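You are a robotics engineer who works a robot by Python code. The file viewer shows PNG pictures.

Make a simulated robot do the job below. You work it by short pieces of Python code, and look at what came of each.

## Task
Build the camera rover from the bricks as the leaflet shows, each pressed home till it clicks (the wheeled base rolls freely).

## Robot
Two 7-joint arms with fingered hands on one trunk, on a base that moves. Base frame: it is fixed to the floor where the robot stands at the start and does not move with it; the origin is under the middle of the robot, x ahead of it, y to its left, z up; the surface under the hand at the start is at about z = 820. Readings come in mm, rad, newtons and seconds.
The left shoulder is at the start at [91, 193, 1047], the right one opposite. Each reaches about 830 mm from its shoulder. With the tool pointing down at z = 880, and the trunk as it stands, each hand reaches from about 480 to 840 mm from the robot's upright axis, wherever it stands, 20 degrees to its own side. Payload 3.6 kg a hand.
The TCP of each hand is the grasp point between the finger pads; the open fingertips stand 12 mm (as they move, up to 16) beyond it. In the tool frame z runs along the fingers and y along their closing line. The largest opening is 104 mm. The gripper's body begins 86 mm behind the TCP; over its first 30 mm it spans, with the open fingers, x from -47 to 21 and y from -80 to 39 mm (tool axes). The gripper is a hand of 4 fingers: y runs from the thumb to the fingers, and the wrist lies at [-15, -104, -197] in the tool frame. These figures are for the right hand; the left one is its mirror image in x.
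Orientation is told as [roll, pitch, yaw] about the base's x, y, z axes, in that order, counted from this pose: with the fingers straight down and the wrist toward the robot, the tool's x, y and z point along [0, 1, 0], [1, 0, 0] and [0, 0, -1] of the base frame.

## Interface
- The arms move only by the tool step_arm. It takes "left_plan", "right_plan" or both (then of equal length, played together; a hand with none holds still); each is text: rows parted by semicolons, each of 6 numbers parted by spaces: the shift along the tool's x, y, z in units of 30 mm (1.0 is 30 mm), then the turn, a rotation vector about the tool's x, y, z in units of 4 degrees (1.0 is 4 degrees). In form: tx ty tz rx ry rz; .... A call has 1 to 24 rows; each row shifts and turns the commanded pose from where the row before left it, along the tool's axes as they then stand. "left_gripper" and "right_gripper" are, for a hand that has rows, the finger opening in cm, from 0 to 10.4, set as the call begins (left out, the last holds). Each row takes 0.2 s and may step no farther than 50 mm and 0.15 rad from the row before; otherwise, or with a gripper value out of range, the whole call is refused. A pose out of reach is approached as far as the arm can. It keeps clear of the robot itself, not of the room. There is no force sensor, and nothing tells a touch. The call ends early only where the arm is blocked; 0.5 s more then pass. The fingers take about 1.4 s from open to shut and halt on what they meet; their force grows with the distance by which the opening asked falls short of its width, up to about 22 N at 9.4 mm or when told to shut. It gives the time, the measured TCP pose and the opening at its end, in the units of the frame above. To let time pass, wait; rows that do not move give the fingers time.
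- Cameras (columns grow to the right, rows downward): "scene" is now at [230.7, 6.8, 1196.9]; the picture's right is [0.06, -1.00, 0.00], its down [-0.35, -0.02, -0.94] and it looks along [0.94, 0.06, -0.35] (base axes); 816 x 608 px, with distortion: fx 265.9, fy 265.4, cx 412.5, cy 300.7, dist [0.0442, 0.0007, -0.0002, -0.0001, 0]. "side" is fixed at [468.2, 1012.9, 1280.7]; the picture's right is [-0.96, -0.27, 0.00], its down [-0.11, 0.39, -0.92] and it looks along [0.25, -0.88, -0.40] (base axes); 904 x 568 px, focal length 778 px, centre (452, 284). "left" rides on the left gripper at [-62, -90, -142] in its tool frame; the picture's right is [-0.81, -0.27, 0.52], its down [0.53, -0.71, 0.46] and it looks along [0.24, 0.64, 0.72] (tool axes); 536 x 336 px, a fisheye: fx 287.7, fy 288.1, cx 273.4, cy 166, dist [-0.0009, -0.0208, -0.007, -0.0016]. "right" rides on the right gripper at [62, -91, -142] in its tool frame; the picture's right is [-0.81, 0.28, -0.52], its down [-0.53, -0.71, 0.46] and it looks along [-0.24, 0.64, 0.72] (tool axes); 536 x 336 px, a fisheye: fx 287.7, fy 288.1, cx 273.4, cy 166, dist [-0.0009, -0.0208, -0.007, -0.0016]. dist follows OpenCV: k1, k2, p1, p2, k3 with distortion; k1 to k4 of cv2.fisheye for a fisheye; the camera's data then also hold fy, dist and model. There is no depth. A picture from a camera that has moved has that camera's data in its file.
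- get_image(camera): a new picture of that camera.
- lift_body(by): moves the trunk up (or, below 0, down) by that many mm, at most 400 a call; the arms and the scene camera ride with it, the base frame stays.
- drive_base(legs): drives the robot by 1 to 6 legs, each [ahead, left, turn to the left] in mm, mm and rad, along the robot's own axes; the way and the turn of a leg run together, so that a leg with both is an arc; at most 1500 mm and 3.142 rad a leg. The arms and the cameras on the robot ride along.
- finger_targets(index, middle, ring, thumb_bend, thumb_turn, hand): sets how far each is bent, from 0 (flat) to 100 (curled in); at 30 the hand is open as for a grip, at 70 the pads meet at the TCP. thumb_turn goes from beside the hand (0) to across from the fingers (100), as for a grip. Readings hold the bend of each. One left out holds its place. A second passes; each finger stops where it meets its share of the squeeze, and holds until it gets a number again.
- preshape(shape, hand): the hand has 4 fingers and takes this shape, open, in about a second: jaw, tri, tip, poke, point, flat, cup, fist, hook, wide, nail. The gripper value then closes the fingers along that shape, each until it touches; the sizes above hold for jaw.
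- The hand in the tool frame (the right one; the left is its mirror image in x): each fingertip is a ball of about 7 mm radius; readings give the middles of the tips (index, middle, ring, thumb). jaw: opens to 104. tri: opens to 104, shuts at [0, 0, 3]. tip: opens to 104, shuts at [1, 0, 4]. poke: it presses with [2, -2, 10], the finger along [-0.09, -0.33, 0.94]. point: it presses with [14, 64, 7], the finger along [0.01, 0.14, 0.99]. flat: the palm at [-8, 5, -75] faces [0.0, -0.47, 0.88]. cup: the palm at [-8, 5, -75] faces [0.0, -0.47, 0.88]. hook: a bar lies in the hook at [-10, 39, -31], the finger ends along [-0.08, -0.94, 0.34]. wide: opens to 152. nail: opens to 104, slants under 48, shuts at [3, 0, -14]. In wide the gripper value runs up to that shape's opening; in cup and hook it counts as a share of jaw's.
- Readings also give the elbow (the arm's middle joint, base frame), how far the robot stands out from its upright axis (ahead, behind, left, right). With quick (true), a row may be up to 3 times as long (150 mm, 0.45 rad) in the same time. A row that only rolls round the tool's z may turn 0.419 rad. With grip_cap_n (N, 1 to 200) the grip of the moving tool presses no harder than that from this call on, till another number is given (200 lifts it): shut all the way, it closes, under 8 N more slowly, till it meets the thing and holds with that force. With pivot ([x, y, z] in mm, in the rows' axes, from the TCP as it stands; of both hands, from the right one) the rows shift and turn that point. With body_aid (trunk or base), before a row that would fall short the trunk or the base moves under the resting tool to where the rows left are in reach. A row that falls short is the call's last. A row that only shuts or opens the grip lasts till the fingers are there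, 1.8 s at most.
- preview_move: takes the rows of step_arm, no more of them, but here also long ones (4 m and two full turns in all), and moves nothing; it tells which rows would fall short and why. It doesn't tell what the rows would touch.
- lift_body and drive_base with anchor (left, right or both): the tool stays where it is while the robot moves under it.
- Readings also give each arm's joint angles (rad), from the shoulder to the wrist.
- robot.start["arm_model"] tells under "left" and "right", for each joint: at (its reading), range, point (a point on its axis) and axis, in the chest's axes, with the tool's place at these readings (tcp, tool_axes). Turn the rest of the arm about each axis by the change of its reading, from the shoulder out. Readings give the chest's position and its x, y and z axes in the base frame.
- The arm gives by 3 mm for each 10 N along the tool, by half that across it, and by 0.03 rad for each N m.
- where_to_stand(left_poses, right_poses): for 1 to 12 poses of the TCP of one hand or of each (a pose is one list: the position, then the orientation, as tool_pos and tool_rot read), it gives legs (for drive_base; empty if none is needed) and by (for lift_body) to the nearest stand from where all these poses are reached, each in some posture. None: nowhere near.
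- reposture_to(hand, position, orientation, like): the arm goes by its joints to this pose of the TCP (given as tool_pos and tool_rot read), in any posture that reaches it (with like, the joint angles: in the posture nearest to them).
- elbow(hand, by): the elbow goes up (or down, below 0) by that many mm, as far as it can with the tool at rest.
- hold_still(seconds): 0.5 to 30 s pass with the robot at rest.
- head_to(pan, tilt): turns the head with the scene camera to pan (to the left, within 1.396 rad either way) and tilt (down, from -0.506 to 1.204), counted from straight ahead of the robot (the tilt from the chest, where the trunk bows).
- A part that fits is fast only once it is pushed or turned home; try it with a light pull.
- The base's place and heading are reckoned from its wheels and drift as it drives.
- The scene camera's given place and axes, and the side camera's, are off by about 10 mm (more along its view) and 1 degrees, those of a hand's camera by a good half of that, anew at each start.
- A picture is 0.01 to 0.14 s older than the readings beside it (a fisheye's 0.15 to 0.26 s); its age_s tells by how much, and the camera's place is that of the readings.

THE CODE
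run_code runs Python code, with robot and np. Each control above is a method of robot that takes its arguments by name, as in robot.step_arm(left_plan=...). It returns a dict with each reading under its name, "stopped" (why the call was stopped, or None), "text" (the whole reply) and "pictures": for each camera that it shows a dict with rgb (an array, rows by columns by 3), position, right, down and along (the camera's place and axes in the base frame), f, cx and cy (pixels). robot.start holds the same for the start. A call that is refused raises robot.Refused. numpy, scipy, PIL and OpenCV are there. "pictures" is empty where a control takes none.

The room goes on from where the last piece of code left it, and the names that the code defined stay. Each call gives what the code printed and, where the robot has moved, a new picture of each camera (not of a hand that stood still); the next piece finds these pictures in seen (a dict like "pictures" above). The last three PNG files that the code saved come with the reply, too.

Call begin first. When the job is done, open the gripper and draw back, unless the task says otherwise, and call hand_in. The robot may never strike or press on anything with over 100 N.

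Request:
begin()

```text
The code runs in /workdir/runs/start0.
time_s: 0.0
left_tool_pos: [437.7, 382.8, 1095.9]
left_tool_rot: [-0.001, 0.001, 0.001]
left_opening: 103.4
left_shape: jaw
left_bend: [30.0, 30.0, 30.0, 30.0, 97.0]
left_fingertips: [[-5.4, 57.8, 3.4], [11.0, 58.7, 3.5], [28.4, 60.0, -0.5], [0.1, -58.8, 1.9]]
left_joint angles: [0.813, 1.869, 0.417, 1.876, 1.812, -1.442, 0.417]
left_elbow: [96.8, 487.1, 1152.7]
right_tool_pos: [419.0, -24.1, 1136.3]
right_tool_rot: [0.0, 0.0, -0.001]
right_opening: 103.5
right_shape: jaw
right_bend: [30.0, 30.0, 30.0, 30.0, 97.0]
right_fingertips: [[5.9, 58.7, 2.8], [-10.9, 59.6, 4.2], [-27.7, 59.2, -0.1], [0.1, -59.1, 2.0]]
right_joint angles: [2.691, 0.417, -1.091, 1.911, -1.559, 2.011, -1.676]
right_elbow: [342.0, -292.0, 1199.5]
trunk travel left (down, up): [-275.0, 261.0]
robot x, y, heading: [2.3, -0.9, 0.0]
stands out: [514.0, 288.0, 559.0, 364.0]
chest position: [74.7, -0.5, 1057.4]
chest axes: [[0.8142, 0.0, -0.5806], [0.0, 1.0, 0.0], [0.5806, 0.0, 0.8142]]
head pan, tilt: [0.063, 0.354]
at 0 s; pictures: scene, right, left, side
```

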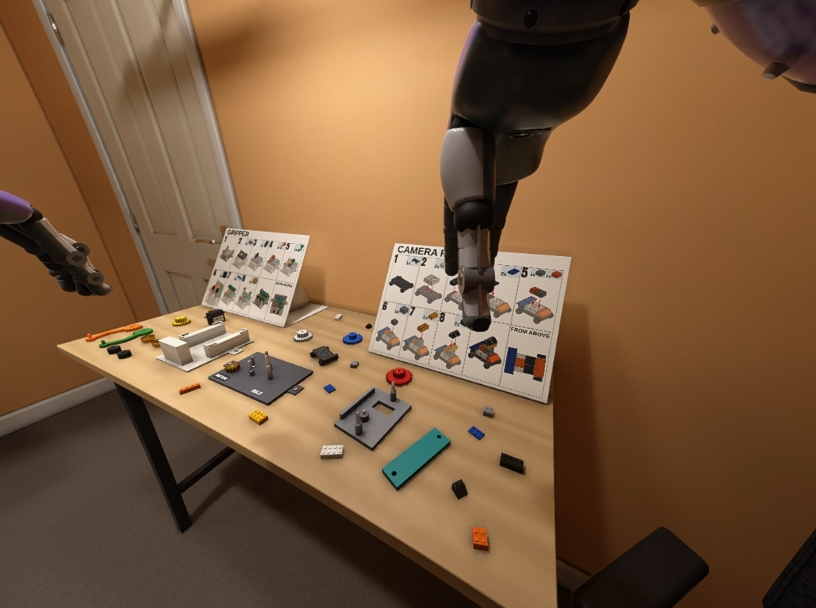

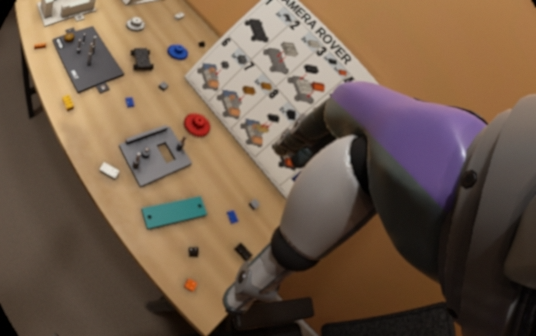

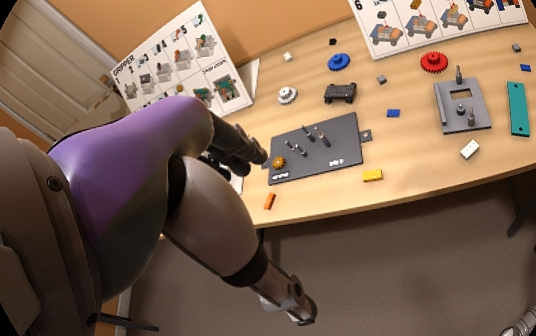

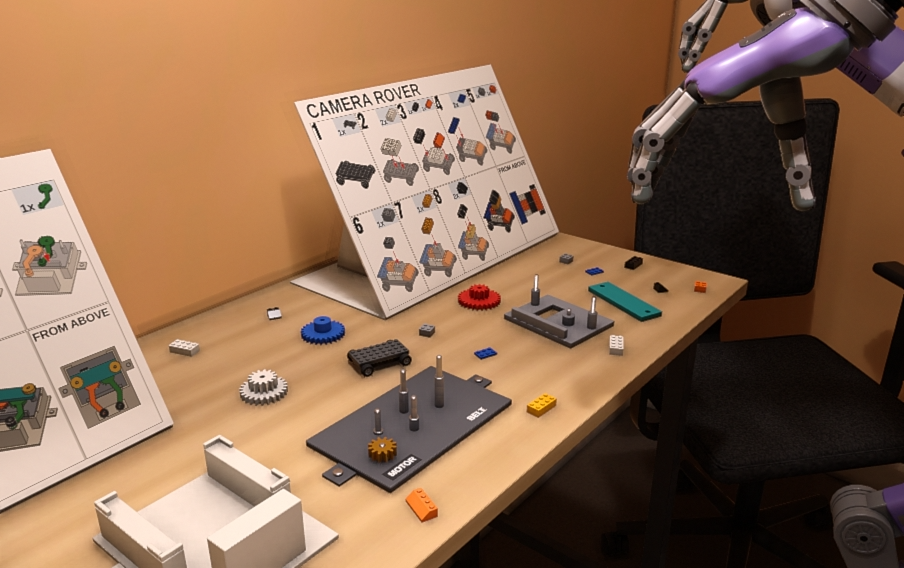

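```python
import numpy as np, cv2, os, json
from PIL import Image
print(robot.start.keys())
for k,v in robot.start['pictures'].items():
    print(k, {a:(b if a!='rgb' else b.shape) for a,b in v.items()})
print(json.dumps(robot.start['arm_model'],default=str))
print(os.listdir('.'))
im=robot.start['pictures']['side']['rgb']
Image.fromarray(im[50:330,280:580]).resize((1500,1400),Image.LANCZOS).save('a.png')
```

```text
dict_keys(['stopped', 'text', 'time_s', 'left_tool_pos', 'left_tool_rot', 'left_opening', 'left_shape', 'left_bend', 'left_fingertips', 'left_joint angles', 'left_elbow', 'right_tool_pos', 'right_tool_rot', 'right_opening', 'right_shape', 'right_bend', 'right_fingertips', 'right_joint angles', 'right_elbow', 'trunk travel left (down, up)', 'robot x, y, heading', 'stands out', 'chest position', 'chest axes', 'head pan, tilt', 'pictures', 'arm_model'])
scene {'position': array([ 230.7,    6.8, 1196.9]), 'right': array([ 0.0635, -0.998 ,  0.    ]), 'down': array([-0.3468, -0.0221, -0.9377]), 'along': array([ 0.9358,  0.0595, -0.3475]), 'f': 265.9, 'cx': 412.5, 'cy': 300.7, 'fy': 265.4, 'dist': array([ 0.0442,  0.0007, -0.0002, -0.0001,  0.    ]), 'model': 'radial', 'age_s': 0.033, 'rgb': (608, 816, 3)}
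right {'position': array([ 328.4,   37.1, 1278.5]), 'right': array([ 0.2746, -0.8106,  0.5173]), 'down': array([-0.7132, -0.5325, -0.4558]), 'along': array([ 0.645 , -0.2438, -0.7243]), 'f': 287.7, 'cx': 273.4, 'cy': 166.0, 'fy': 288.1, 'dist': array([-0.0009, -0.0208, -0.007 , -0.0016]), 'model': 'fisheye', 'age_s': 0.203, 'rgb': (336, 536, 3)}
left {'position': array([ 347.4,  319.3, 1238.5]), 'right': array([-0.274 , -0.8105, -0.5178]), 'down': array([-0.7124,  0.5327, -0.4568]), 'along': array([ 0.646 ,  0.2437, -0.7233]), 'f': 287.7, 'cx': 273.4, 'cy': 166.0, 'fy': 288.1, 'dist': array([-0.0009, -0.0208, -0.007 , -0.0016]), 'model': 'fisheye', 'age_s': 0.178, 'rgb': (336, 536, 3)}
side {'position': array([ 468.2, 1012.9, 1280.7]), 'right': array([-0.9616, -0.2745,  0.    ]), 'down': array([-0.1101,  0.3856, -0.9161]), 'along': array([ 0.2515, -0.8809, -0.401 ]), 'f': 777.5, 'cx': 452.0, 'cy': 284.0, 'age_s': 0.031, 'rgb': (568, 904, 3)}
{"left": {"at": [0.81297, 1.86872, 0.41644, 1.87675, 1.81113, -1.44147, 0.41713], "range": [[-1.15192, 2.96706], [-0.40143, 2.56563], [-2.56563, 2.56563], [0.03491, 2.51327], [-2.86234, 2.86234], [-2.00713, 2.00713], [-3.00197, 3.00197]], "point": [[20.0, 124.6, 0.0], [20.0, 192.6, 0.0], [0.1, 282.1, 18.9], [-36.4, 487.4, 90.1], [-2.8, 476.0, 180.0], [74.8, 397.4, 341.7], [127.2, 397.4, 325.2]], "axis": [[0.0, -1.0, 0.0], [0.6874, 0.0, 0.7263], [0.2131, -0.956, -0.2017], [0.913, 0.2684, -0.3071], [-0.3958, 0.4012, -0.8261], [-0.1217, -0.9145, -0.3858], [-0.9537, 0.0, 0.3009]], "slides": [false, false, false, false, false, false, false], "tcp": [274.3, 382.4, 241.8], "tool_axes": [[-0.0002, 1.0, -0.0005], [0.8142, 0.0005, 0.5806], [0.5806, -0.0003, -0.8142]]}, "right": {"at": [2.69182, 0.41696, -1.09153, 1.91183, -1.55806, 2.00992, -1.67587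], "range": [[-1.15192, 2.96706], [-0.40143, 2.56563], [-2.56563, 2.56563], [0.03491, 2.51327], [-2.86234, 2.86234], [-2.00713, 2.00713], [-3.00197, 3.00197]], "point": [[20.0, -124.6, 0.0], [20.0, -192.6, 0.0], [57.2, -230.5, 77.1], [136.5, -295.3, 272.2], [110.1, -215.6, 320.1], [36.3, -39.3, 362.8], [88.7, -39.3, 346.3]], "axis": [[0.0, -1.0, 0.0], [0.9005, 0.0, -0.4348], [0.3975, -0.4049, 0.8234], [-0.8803, -0.4216, 0.2176], [-0.3771, 0.9, 0.2184], [-0.2991, 0.1048, -0.9484], [0.9537, 0.0002, -0.3008]], "slides": [false, false, false, false, false, false, false], "tcp": [235.8, -24.3, 262.9], "tool_axes": [[-0.0002, 1.0, -0.0001], [0.8142, 0.0002, 0.5806], [0.5806, 0.0001, -0.8142]]}}
['now.json', '.link', '.new', '.mark', '.shown', 'printed.txt', 'pics']
at 0 s; pictures: a.png
```

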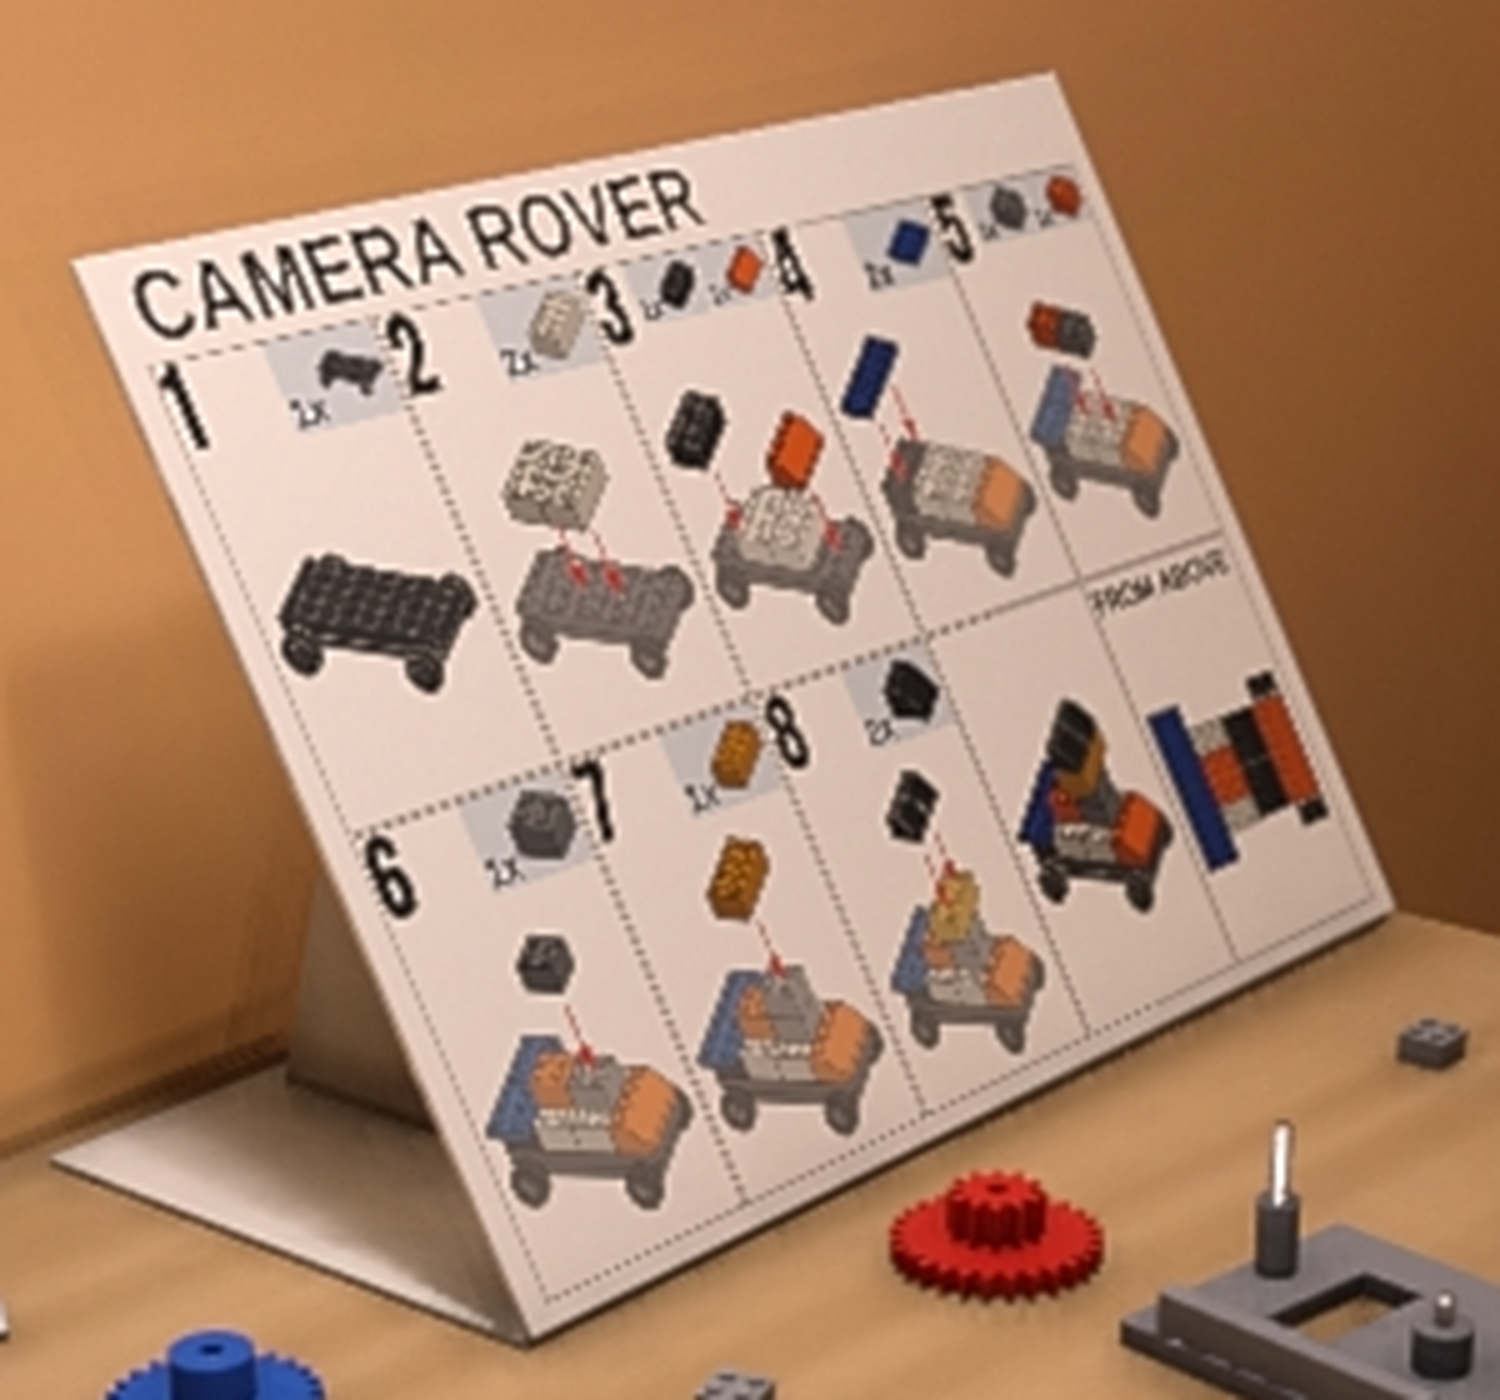

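```python
lib = r'''
import numpy as np, cv2, os, json, time
from PIL import Image, ImageDraw
from scipy.spatial.transform import Rotation as Rot
R0=np.array([[0,1,0],[1,0,0],[0,0,-1.]]).T
def rpy2R(r): return Rot.from_euler('xyz',r).as_matrix()@R0
def R2rpy(R): return Rot.from_matrix(R@R0.T).as_euler('xyz')
def camR(c):
    M=np.array([c['right'],c['down'],c['along']],float).T
    u,s,vt=np.linalg.svd(M); return u@vt
def proj_c(c,Pc):
    Pc=np.atleast_2d(Pc)
    fx=c['f']; fy=c.get('fy',fx); m=c.get('model')
    if m=='fisheye':
        r=np.hypot(Pc[:,0],Pc[:,1]); th=np.arctan2(r,Pc[:,2]); k=c['dist']
        td=th*(1+k[0]*th**2+k[1]*th**4+k[2]*th**6+k[3]*th**8)
        td=np.where(th>1.45,10,td)
        s=td/np.maximum(r,1e-9); x=Pc[:,0]*s; y=Pc[:,1]*s
    else:
        z=np.where(Pc[:,2]>1e-3,Pc[:,2],1e-3)
        x=Pc[:,0]/z; y=Pc[:,1]/z
        if m=='radial':
            k1,k2,p1,p2,k3=c['dist']; r2=x*x+y*y; d=1+k1*r2+k2*r2*r2+k3*r2**3
            x,y=x*d+2*p1*x*y+p2*(r2+2*x*x), y*d+p1*(r2+2*y*y)+2*p2*x*y
    return np.stack([c['cx']+fx*x,c['cy']+fy*y],1)
def proj(c,P):
    P=np.atleast_2d(np.array(P,float))
    return proj_c(c,(P-np.array(c['position']))@camR(c))
def ray_c(c,uv):
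    uv=np.atleast_2d(np.array(uv,float))
    fx=c['f']; fy=c.get('fy',fx); m=c.get('model')
    x=(uv[:,0]-c['cx'])/fx; y=(uv[:,1]-c['cy'])/fy
    if m=='fisheye':
        td=np.hypot(x,y); th=td.copy(); k=c['dist']
        for i in range(20): th=td/(1+k[0]*th**2+k[1]*th**4+k[2]*th**6+k[3]*th**8)
        s=np.sin(th)/np.maximum(td,1e-9); d=np.stack([x*s,y*s,np.cos(th)],1)
    else:
        if m=='radial':
            k1,k2,p1,p2,k3=c['dist']; x0,y0=x.copy(),y.copy()
            for i in range(30):
                r2=x*x+y*y; dd=1+k1*r2+k2*r2*r2+k3*r2**3
                x,y=(x0-2*p1*x*y-p2*(r2+2*x*x))/dd,(y0-p1*(r2+2*y*y)-2*p2*x*y)/dd
        d=np.stack([x,y,np.ones_like(x)],1)
    return d/np.linalg.norm(d,axis=1,keepdims=True)
def ray(c,uv): return ray_c(c,uv)@camR(c).T
def hit(c,uv,z):
    d=ray(c,uv); p=np.array(c['position']); t=(z-p[2])/d[:,2]
    return p+d*t[:,None]
def tri(obs):
    A=np.zeros((3,3));b=np.zeros(3)
    for c,uv in obs:
        d=ray(c,uv)[0]; M=np.eye(3)-np.outer(d,d); A+=M; b+=M@np.array(c['position'])
    P=np.linalg.solve(A,b)
    return P,[np.round(proj(c,P)[0]-np.array(uv),1) for c,uv in obs]
def warp_plane(c,O,U,V,w,h,interp=cv2.INTER_CUBIC):
    jj,ii=np.meshgrid(np.arange(w),np.arange(h))
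    P=np.array(O,float)+jj.reshape(-1,1)*np.array(U,float)+ii.reshape(-1,1)*np.array(V,float)
    uv=proj(c,P).astype(np.float32)
    return cv2.remap(c['rgb'],uv[:,0].reshape(h,w),uv[:,1].reshape(h,w),interp)
def topview(c,x0,x1,y0,y1,z,s=1.0,grid=50):
    w=int((y1-y0)*s);h=int((x1-x0)*s)
    im=warp_plane(c,[x1,y1,z],[0,-1/s,0],[-1/s,0,0],w,h).copy()
    if grid:
        for x in np.arange(np.ceil(x0/grid)*grid,x1,grid):
            r=int(round((x1-x)*s)); cv2.line(im,(0,r),(12,r),(0,255,255),1); cv2.putText(im,'%d'%x,(14,r+4),0,0.4,(0,255,255),1)
            for y in np.arange(np.ceil(y0/grid)*grid,y1,grid):
                q=int(round((y1-y)*s)); cv2.drawMarker(im,(q,r),(0,255,255),cv2.MARKER_CROSS,5,1)
        for y in np.arange(np.ceil(y0/grid)*grid,y1,grid):
            q=int(round((y1-y)*s)); cv2.putText(im,'%d'%y,(q-12,12),0,0.4,(0,255,255),1)
    return im
def save(im,n): Image.fromarray(np.clip(im,0,255).astype(np.uint8)).save(n)
def crop(c,x0,y0,x1,y1,s=4,tick=10,gamma=1.0):
    rgb=c['rgb'] if isinstance(c,dict) else c
    M=np.array([[s,0,-x0*s],[0,s,-y0*s]],float)
    im=cv2.warpAffine(rgb,M,(int((x1-x0)*s),int((y1-y0)*s)),flags=cv2.INTER_CUBIC)
    if gamma!=1: im=(255*(im/255.)**gamma).astype(np.uint8)
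    if tick:
        for x in range(int(np.ceil(x0/tick)*tick),int(x1),tick):
            q=int(round((x-x0)*s)); cv2.line(im,(q,0),(q,6),(0,255,255),1); cv2.putText(im,str(x),(q-10,17),0,0.35,(0,255,255),1)
        for y in range(int(np.ceil(y0/tick)*tick),int(y1),tick):
            q=int(round((y-y0)*s)); cv2.line(im,(0,q),(6,q),(0,255,255),1); cv2.putText(im,str(y),(8,q+4),0,0.35,(0,255,255),1)
    return im
'''
open('lib.py','w').write(lib); exec(lib)
np.set_printoptions(precision=3,suppress=True,linewidth=160)
S0=robot.start['pictures']
save(topview(S0['side'],350,1150,-300,900,820,1.2),'a.png')
save(topview(S0['scene'],350,1150,-300,1100,820,1.0),'b.png')
save(topview(S0['left'],350,1150,-300,900,820,1.2),'c.png')
```

```text
at 0 s; pictures: a.png, b.png, c.png
```

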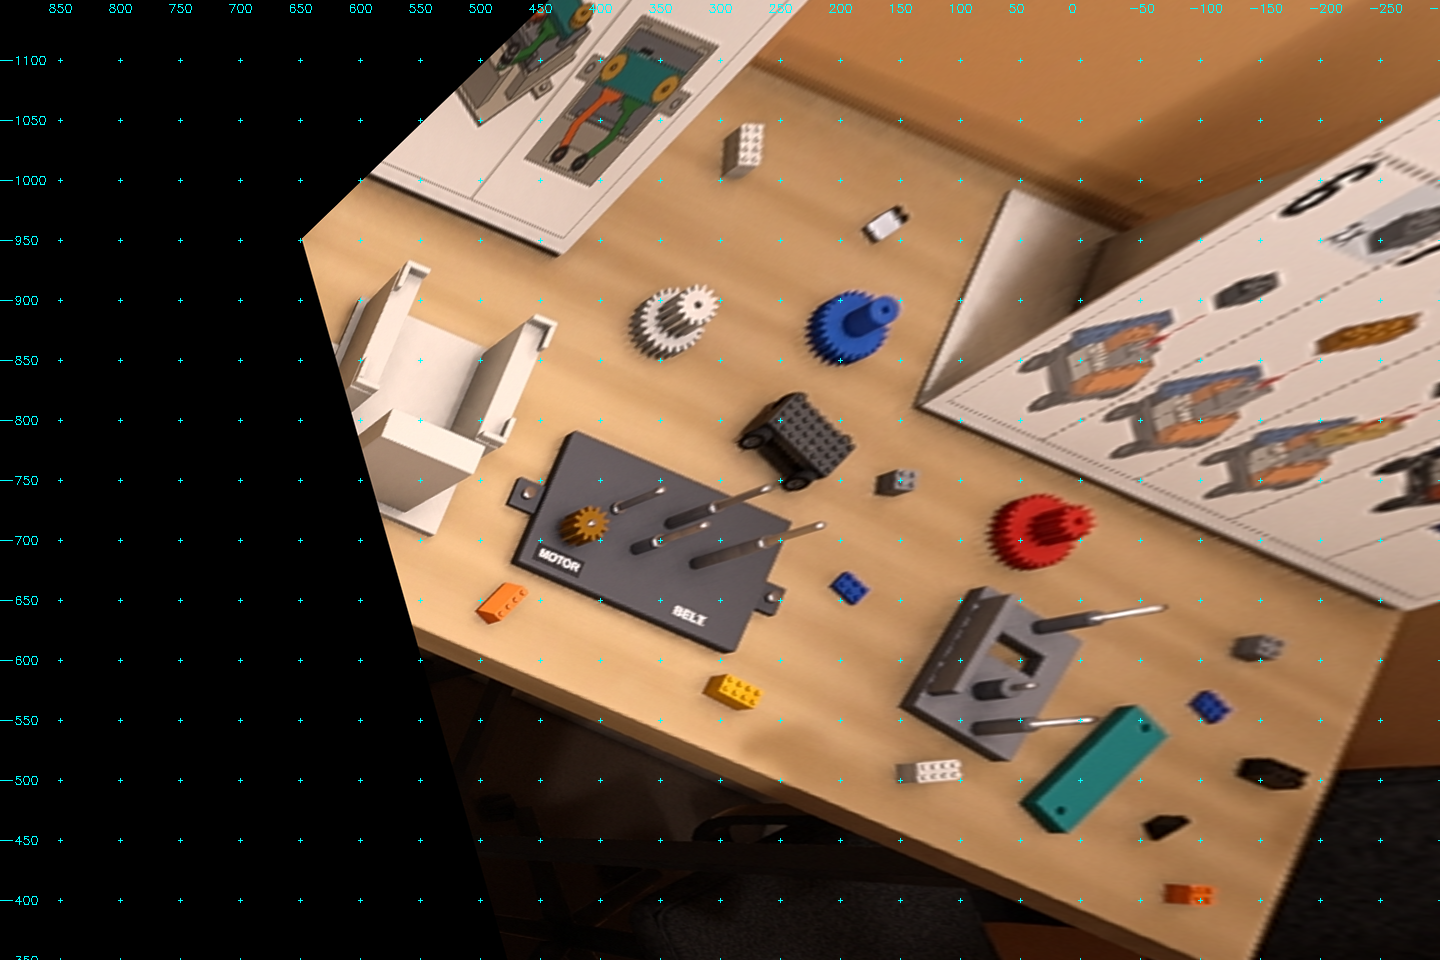

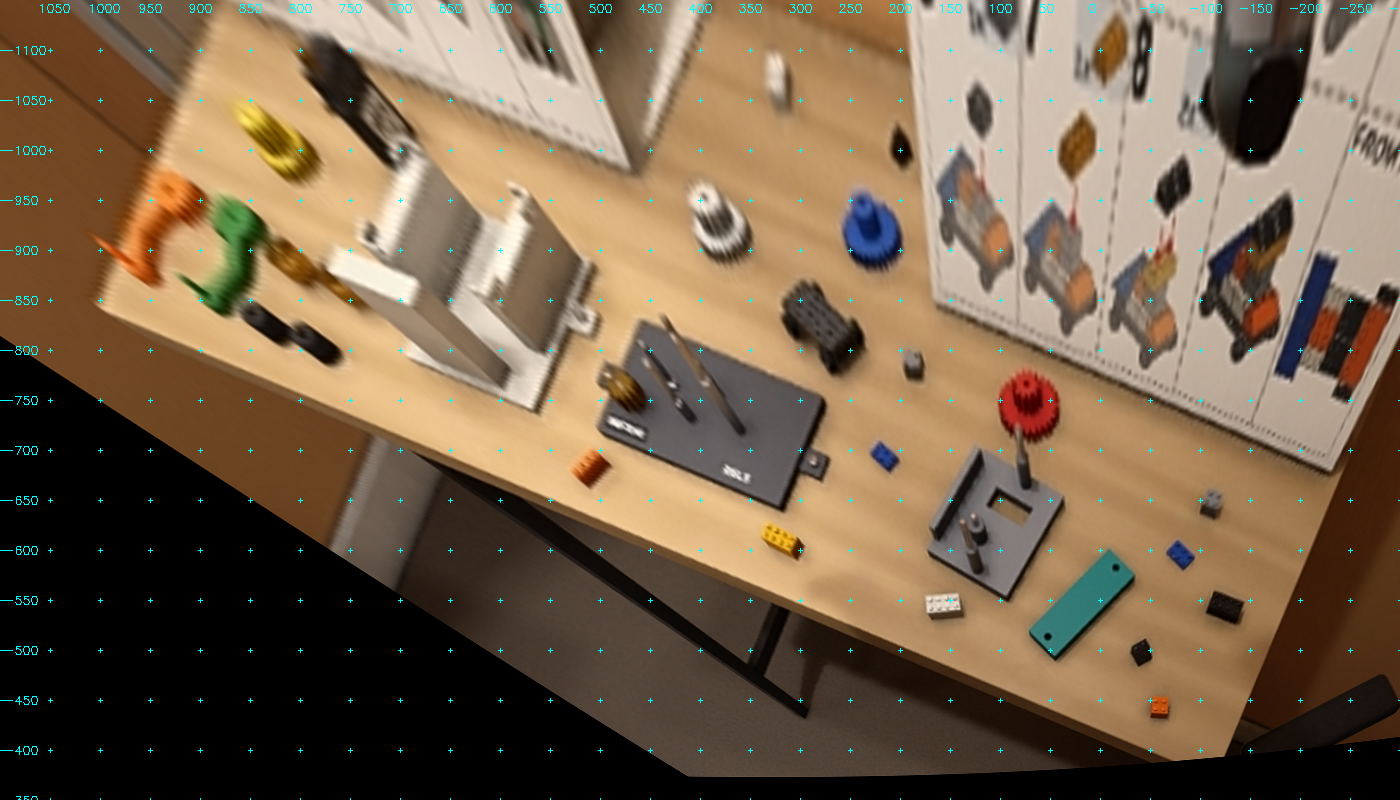

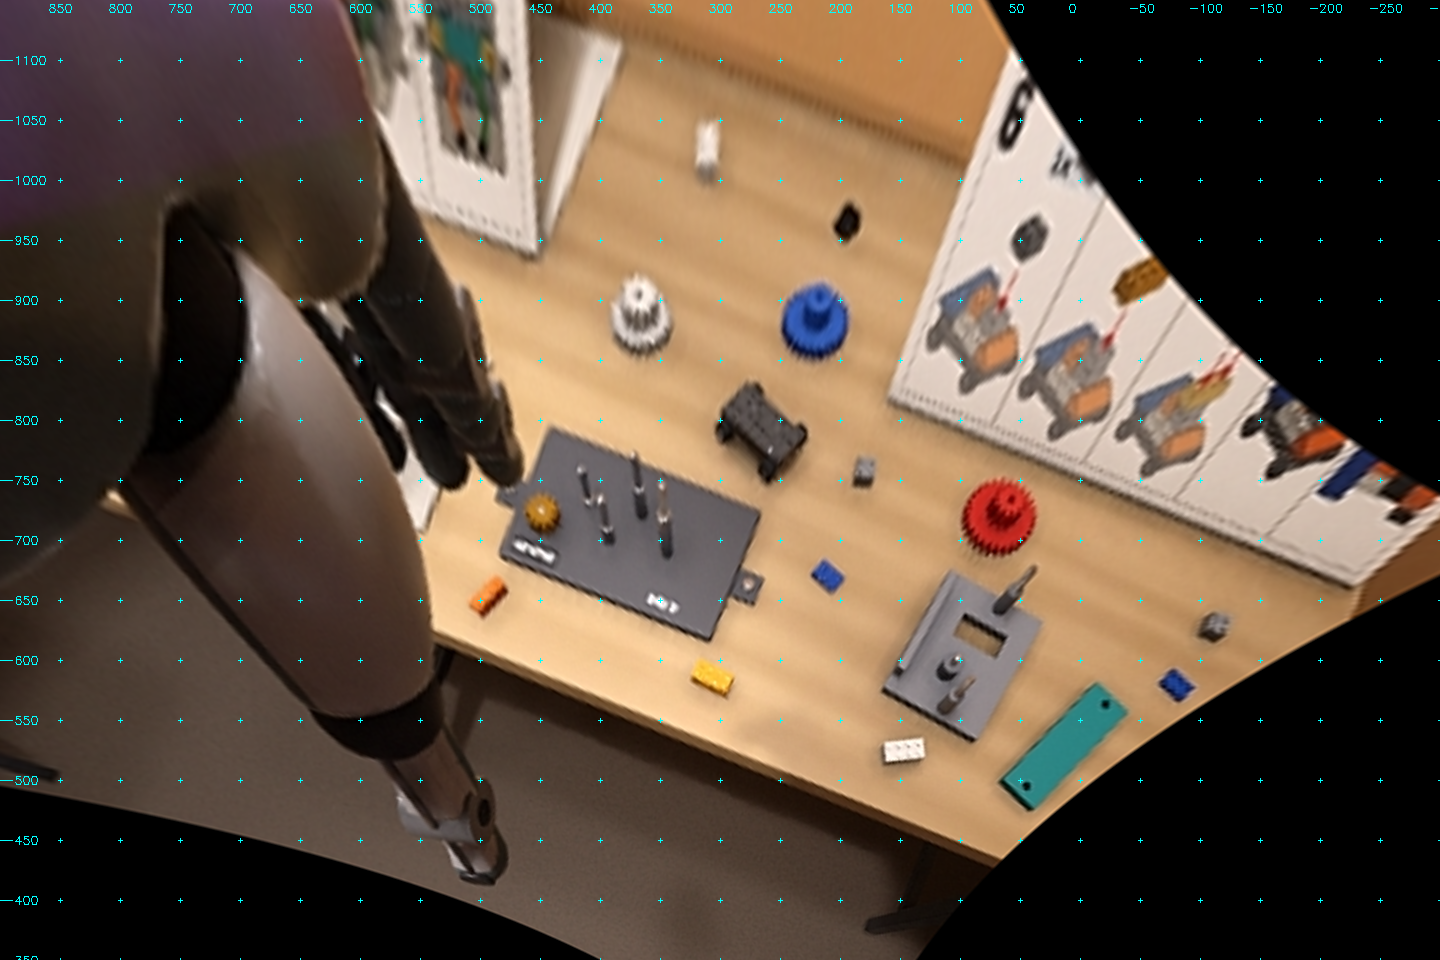

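```python
sc,sd=S0['scene'],S0['side']
C={}
for n,a,b in [('TL',(394,243),(295,102)),('TR',(571,256),(491,64)),('BR',(547,403),(559,232)),('BL',(369,351),(386,318))]:
    C[n],e=tri([(sc,a),(sd,b)]); print(n,C[n],e)
print(np.linalg.norm(C['TL']-C['TR']),np.linalg.norm(C['TL']-C['BL']))
lib2=r'''
ST={}
def upd(r):
    for k,v in r.items():
        if k not in('pictures','text','arm_model'): ST[k]=v
    return r
def pose(h): return np.array(ST[h+'_tool_pos'],float), rpy2R(ST[h+'_tool_rot'])
def rows_for(p0,R0_,p1,R1,step=40,astep=0.12,n=None):
    w=Rot.from_matrix(R0_.T@R1).as_rotvec()
    if n is None: n=int(max(1,np.ceil(np.linalg.norm(p1-p0)/step),np.ceil(np.linalg.norm(w)/astep)))
    rows=[];R=R0_.copy()
    for i in range(n):
        t=R.T@((p1-p0)/n); rows.append(list(t/30)+list(np.degrees(w/n)/4)); R=R@Rot.from_rotvec(w/n).as_matrix()
    return rows
def txt(rows): return '; '.join(' '.join('%.5f'%v for v in r) for r in rows)
def brief(h):
    print(h,np.round(ST[h+'_tool_pos'],1),np.round(np.degrees(ST[h+'_tool_rot']),1),'open',ST[h+'_opening'],'stopped',ST.get('stopped'),'t',ST['time_s'])
def preview(h,p1,R1):
    p0,Ra=pose(h); rows=rows_for(p0,Ra,np.array(p1,float),R1)
    if len(rows)>24: rows=rows_for(p0,Ra,np.array(p1,float),R1,n=24)
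    return robot.preview_move(**{h+'_plan':txt(rows)})['text']
'''
open('lib2.py','w').write(lib2); exec(lib2)
upd(robot.start)
print(robot.start['text'])
print([m for m in dir(robot) if not m.startswith('_')])
```

```text
TL [ 937.85   100.692 1095.25 ] [array([-0. ,  0.2]), array([-0.1, -0.3])]
TR [ 766.368 -264.682 1098.625] [array([ 0.2, -0.8]), array([0.1, 1. ])]
BR [ 635.73  -209.518  847.247] [array([-0.5,  4.1]), array([-2.1, -3.8])]
BL [806.385 155.362 837.404] [array([-0.8,  2.8]), array([-2.6, -4.8])]
403.62878437252294 294.54417246423446
time_s: 0.0
left_tool_pos: [437.7, 382.8, 1095.9]
left_tool_rot: [-0.001, 0.001, 0.001]
left_opening: 103.4
left_shape: jaw
left_bend: [30.0, 30.0, 30.0, 30.0, 97.0]
left_fingertips: [[-5.4, 57.8, 3.4], [11.0, 58.7, 3.5], [28.4, 60.0, -0.5], [0.1, -58.8, 1.9]]
left_joint angles: [0.813, 1.869, 0.417, 1.876, 1.812, -1.442, 0.417]
left_elbow: [96.8, 487.1, 1152.7]
right_tool_pos: [419.0, -24.1, 1136.3]
right_tool_rot: [0.0, 0.0, -0.001]
right_opening: 103.5
right_shape: jaw
right_bend: [30.0, 30.0, 30.0, 30.0, 97.0]
right_fingertips: [[5.9, 58.7, 2.8], [-10.9, 59.6, 4.2], [-27.7, 59.2, -0.1], [0.1, -59.1, 2.0]]
right_joint angles: [2.691, 0.417, -1.091, 1.911, -1.559, 2.011, -1.676]
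right_elbow: [342.0, -292.0, 1199.5]
trunk travel left (down, up): [-275.0, 261.0]
robot x, y, heading: [2.3, -0.9, 0.0]
stands out: [514.0, 288.0, 559.0, 364.0]
chest position: [74.7, -0.5, 1057.4]
chest axes: [[0.8142, 0.0, -0.5806], [0.0, 1.0, 0.0], [0.5806, 0.0, 0.8142]]
head pan, tilt: [0.063, 0.354]
['Refused', 'start']
at 0 s; pictures: none, as the robot has not moved
```

```python
ims=[]
for pan,tilt in [(1.2,0.7),(-1.0,0.7),(0,1.1)]:
    r=upd(robot.head_to(pan=pan,tilt=tilt))
    print(r['pictures'].keys(), r['time_s'])
    c=r['pictures'].get('scene') or robot.get_image(camera='scene')['pictures']['scene']
    ims.append(c['rgb'])
save(np.hstack(ims[:2]),'a.png')
```

```text
dict_keys([]) 1.8
dict_keys([]) 4.6
dict_keys([]) 5.6
at 6 s; pictures: scene, side, a.png
```

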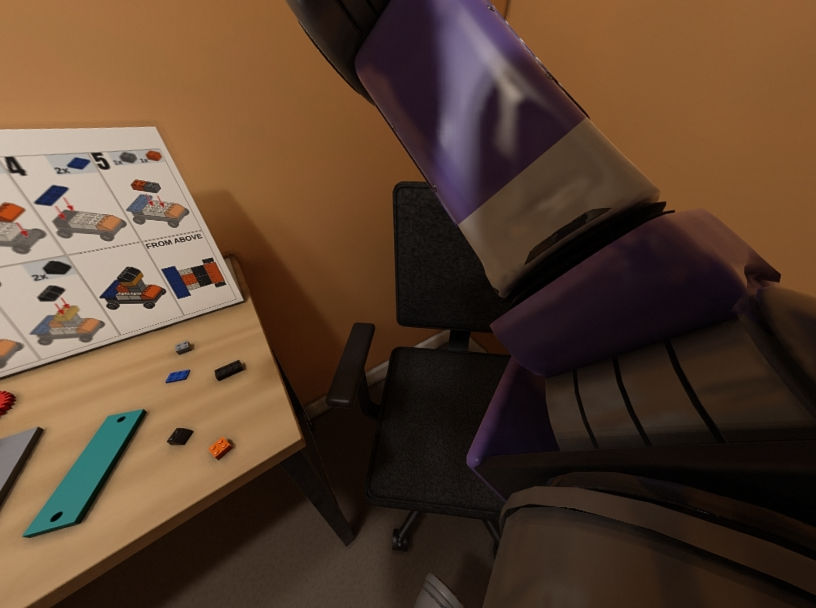

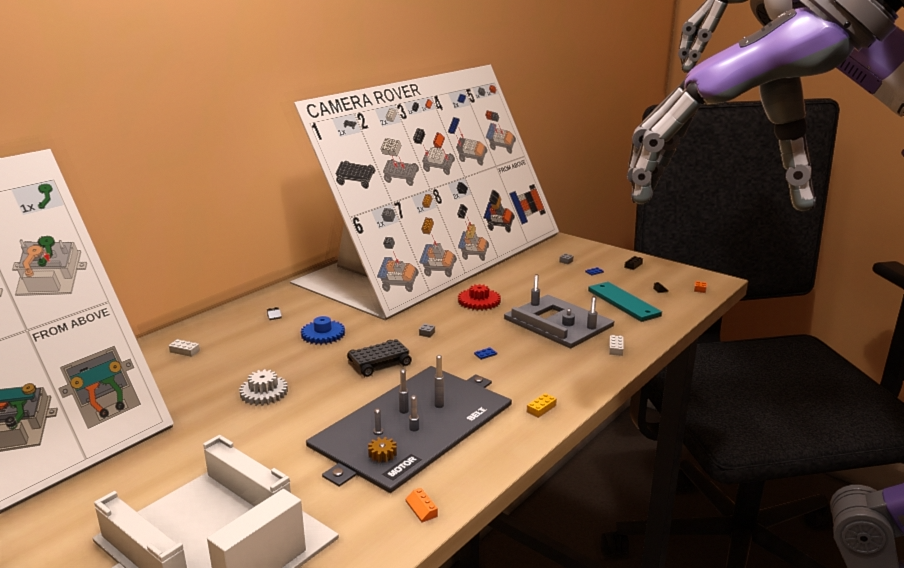

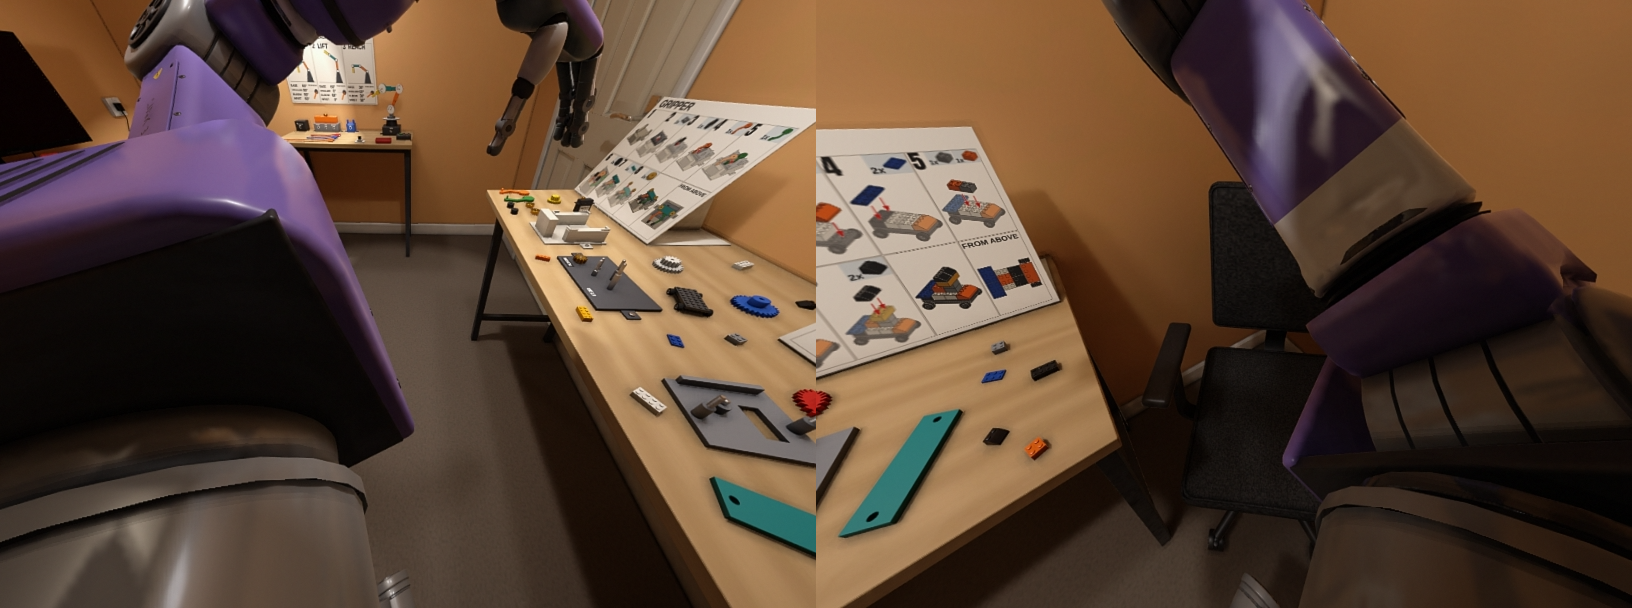

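```python
print(r['stopped'], r['head pan, tilt'])
r=upd(robot.head_to(pan=0,tilt=0.5)); print(r['stopped'], r['head pan, tilt'])
r=upd(robot.drive_base(legs=[[100,300,0],[0,0,-0.40]])); print(r['text'])
```

```text
None [-1.0, 0.698]
None [-0.972, 0.695]
time_s: 11.1
left_tool_pos: [650.9, 462.3, 1095.8]
left_tool_rot: [0.0, 0.0, -0.41]
left_opening: 103.4
left_shape: jaw
left_bend: [30.0, 30.0, 30.0, 30.0, 97.0]
left_fingertips: [[-5.4, 57.8, 3.4], [11.0, 58.7, 3.5], [28.4, 60.0, -0.5], [0.1, -58.8, 1.9]]
left_joint angles: [0.813, 1.869, 0.417, 1.876, 1.812, -1.442, 0.417]
left_elbow: [378.0, 693.2, 1153.6]
right_tool_pos: [471.5, 96.5, 1135.2]
right_tool_rot: [-0.001, 0.0, -0.408]
right_opening: 103.5
right_shape: jaw
right_bend: [30.0, 30.0, 30.0, 30.0, 97.0]
right_fingertips: [[5.9, 58.7, 2.8], [-10.9, 59.6, 4.2], [-27.7, 59.2, -0.1], [0.1, -59.1, 2.0]]
right_joint angles: [2.691, 0.417, -1.091, 1.913, -1.559, 2.009, -1.676]
right_elbow: [295.3, -123.9, 1201.1]
trunk travel left (down, up): [-275.0, 261.0]
robot x, y, heading: [97.9, 286.1, -0.412]
stands out: [514.0, 288.0, 559.0, 364.0]
chest position: [164.9, 256.4, 1058.4]
chest axes: [[0.747, -0.3242, -0.5805], [0.3981, 0.9174, -0.0002], [0.5325, -0.231, 0.8143]]
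head pan, tilt: [-0.972, 0.695]
at 11 s; pictures: scene, right, left, side
```

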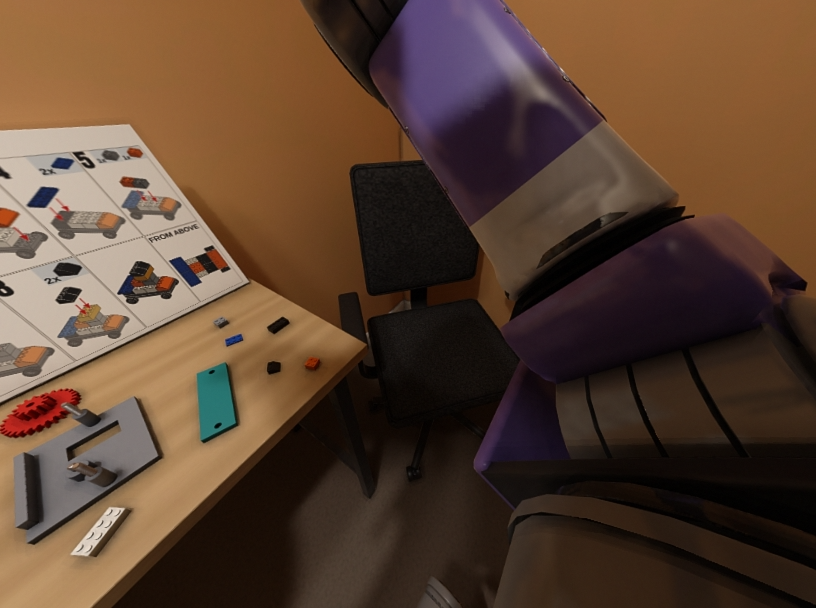

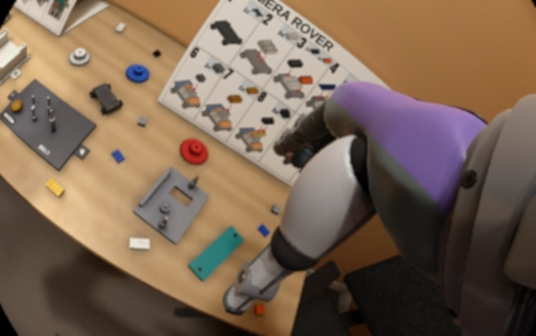

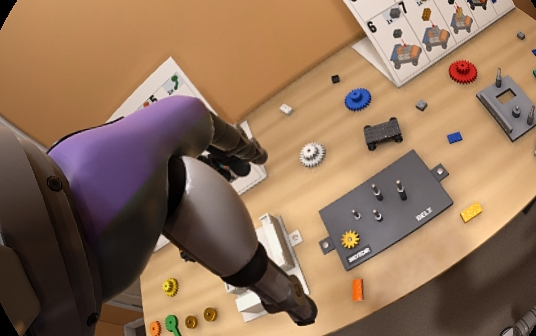

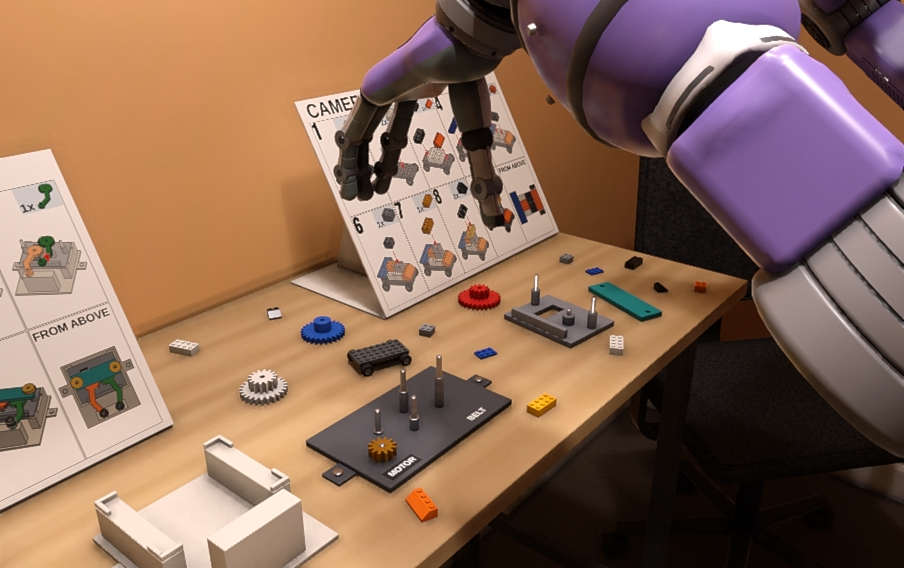

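```python
lib2=r'''
PSI=-0.41
def Rz(a): return Rot.from_euler('z',a).as_matrix()
def Rx(a): return Rot.from_euler('x',a).as_matrix()
def Ry(a): return Rot.from_euler('y',a).as_matrix()
TB=Rz(-PSI)   # base -> table frame
rad=np.radians; deg=np.degrees
try: ST
except NameError: ST={}
try: CMD
except NameError: CMD={}
def cvt(c):
    c=dict(c)
    for k in('position','right','down','along'): c[k]=TB@np.array(c[k],float)
    return c
def upd(r):
    for k,v in r.items():
        if k not in('pictures','arm_model'): ST[k]=v
    return r
def pose(h): return TB@np.array(ST[h+'_tool_pos'],float), TB@rpy2R(ST[h+'_tool_rot'])
def ori(yaw=0,pitch=0,roll=0):
    # degrees; pitch about the tool's own x (after yaw); >0 tips the fingers back toward the wrist side
    return Rz(rad(yaw))@Ry(rad(pitch))@Rx(rad(roll))@R0
def sync(h=None):
    for k in ([h] if h else ['left','right']): CMD[k]=pose(k)
def rows_for(p0,Ra,p1,R1,step=40,astep=0.12,n=None):
    w=Rot.from_matrix(Ra.T@R1).as_rotvec()
    if n is None: n=int(max(1,np.ceil(np.linalg.norm(p1-p0)/step),np.ceil(np.linalg.norm(w)/astep)))
    rows=[];R=Ra.copy()
    for i in range(n):
        t=R.T@((p1-p0)/n); rows.append(list(t/30)+list(np.degrees(w/n)/4)); R=R@Rot.from_rotvec(w/n).as_matrix()
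    return rows
def txt(rows): return '; '.join(' '.join('%.5f'%v for v in r) for r in rows)
def brief(h):
    p,R=pose(h); pc,Rc=CMD[h]
    print(h,np.round(p,1),np.round(deg(R2rpy(R)),1),'err',np.round(p-pc,1),np.round(deg(Rot.from_matrix(R@Rc.T).as_rotvec()),2),'open',ST[h+'_opening'],'stop',ST.get('stopped'),'t',ST['time_s'])
def preview(h,*wps):
    p0,Ra=CMD[h]; rows=[]
    for p1,R1 in wps:
        p1=np.array(p1,float); rows+=rows_for(p0,Ra,p1,R1,step=60,astep=0.25); p0,Ra=p1,R1
    return robot.preview_move(**{h+'_plan':txt(rows)})['text']
def move(h,p1=None,R1=None,d=None,step=35,astep=0.11,grip=None,pad=0,quiet=False,**kw):
    p0,Ra=CMD[h]
    p1=p0.copy() if p1 is None else np.array(p1,float)
    if d is not None: p1=p1+np.array(d,float)
    if R1 is None: R1=Ra
    rows=rows_for(p0,Ra,p1,R1,step,astep)+[[0]*6]*pad
    while rows:
        a={h+'_plan':txt(rows[:24])}; rows=rows[24:]
        if grip is not None: a[h+'_gripper']=grip/10.; grip=None
        r=upd(robot.step_arm(**a,**kw))
        if r['stopped']:
            print('STOPPED',r['stopped']); CMD[h]=(p1,R1); brief(h); sync(h); raise RuntimeError('stopped')
    CMD[h]=(p1,R1)
    if not quiet: brief(h)
    return r
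def pic(cam):
    r=upd(robot.get_image(camera=cam)); c=cvt(r['pictures'][cam]); c['name']=cam
    c['cmd']={k:(v[0].copy(),v[1].copy()) for k,v in CMD.items()}
    c['meas']={k:pose(k) for k in('left','right')}; c['t']=ST['time_s']
    c['tips']={k:np.array(ST[k+'_fingertips']) for k in('left','right')}
    return c
def joints(h): print(h,np.array(ST[h+'_joint angles']),'elbow',np.round(TB@np.array(ST[h+'_elbow'])))
'''
open('lib2.py','w').write(lib2); exec(lib2)
sync(); brief('left'); brief('right')
print(preview('right',([450,30,1100],ori(0))))
r=move('right',[450,30,1100],ori(0)); print(r['pictures'].keys()); joints('right')
r=upd(robot.head_to(pan=0,tilt=0.3)); print(r['text'])
```

```text
left [ 412.7  683.4 1095.8] [0. 0. 0.] err [0. 0. 0.] [0. 0. 0.] open 103.4 stop None t 11.1
right [ 394.   276.4 1135.2] [-0.1  0.   0.1] err [0. 0. 0.] [0. 0. 0.] open 103.5 stop None t 11.1
every row is in reach
right fingertips at the last pose, as now bent (base frame): [[480.0, -169.0, 1097.0], [474.0, -185.0, 1096.0], [467.0, -201.0, 1100.0], [370.0, -128.0, 1098.0]]
right [ 450.3   31.2 1098.5] [0.1 0.  0.1] err [ 0.3  1.2 -1.5] [0.06 0.   0.11] open 103.6 stop None t 13.1
dict_keys([])
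right [ 2.534  1.117 -1.086  1.937 -1.62   1.812 -2.36 ] elbow [ 216. -159. 1112.]
time_s: 14.7
left_tool_pos: [651.0, 461.8, 1095.8]
left_tool_rot: [-0.001, 0.0, -0.411]
left_opening: 103.4
left_shape: jaw
left_bend: [30.0, 30.0, 30.0, 30.0, 97.0]
left_fingertips: [[-5.4, 57.8, 3.4], [11.0, 58.7, 3.5], [28.4, 60.0, -0.5], [0.1, -58.8, 1.9]]
left_joint angles: [0.813, 1.874, 0.421, 1.871, 1.817, -1.443, 0.415]
left_elbow: [381.5, 691.3, 1150.5]
right_tool_pos: [425.5, -150.6, 1098.5]
right_tool_rot: [-0.001, -0.001, -0.408]
right_opening: 103.6
right_shape: jaw
right_bend: [30.0, 30.0, 30.0, 30.0, 97.0]
right_fingertips: [[5.9, 58.7, 2.8], [-10.9, 59.6, 4.2], [-27.7, 59.2, -0.1], [0.1, -59.1, 2.0]]
right_joint angles: [2.534, 1.115, -1.086, 1.939, -1.621, 1.813, -2.358]
right_elbow: [131.0, -233.9, 1107.3]
trunk travel left (down, up): [-275.0, 261.0]
robot x, y, heading: [97.9, 286.1, -0.412]
stands out: [552.0, 289.0, 558.0, 535.0]
chest position: [165.0, 255.4, 1057.2]
chest axes: [[0.7456, -0.324, -0.5823], [0.3985, 0.9172, 0.0], [0.5341, -0.2321, 0.8129]]
head pan, tilt: [-0.002, 0.3]
at 15 s; pictures: scene, right, side
```

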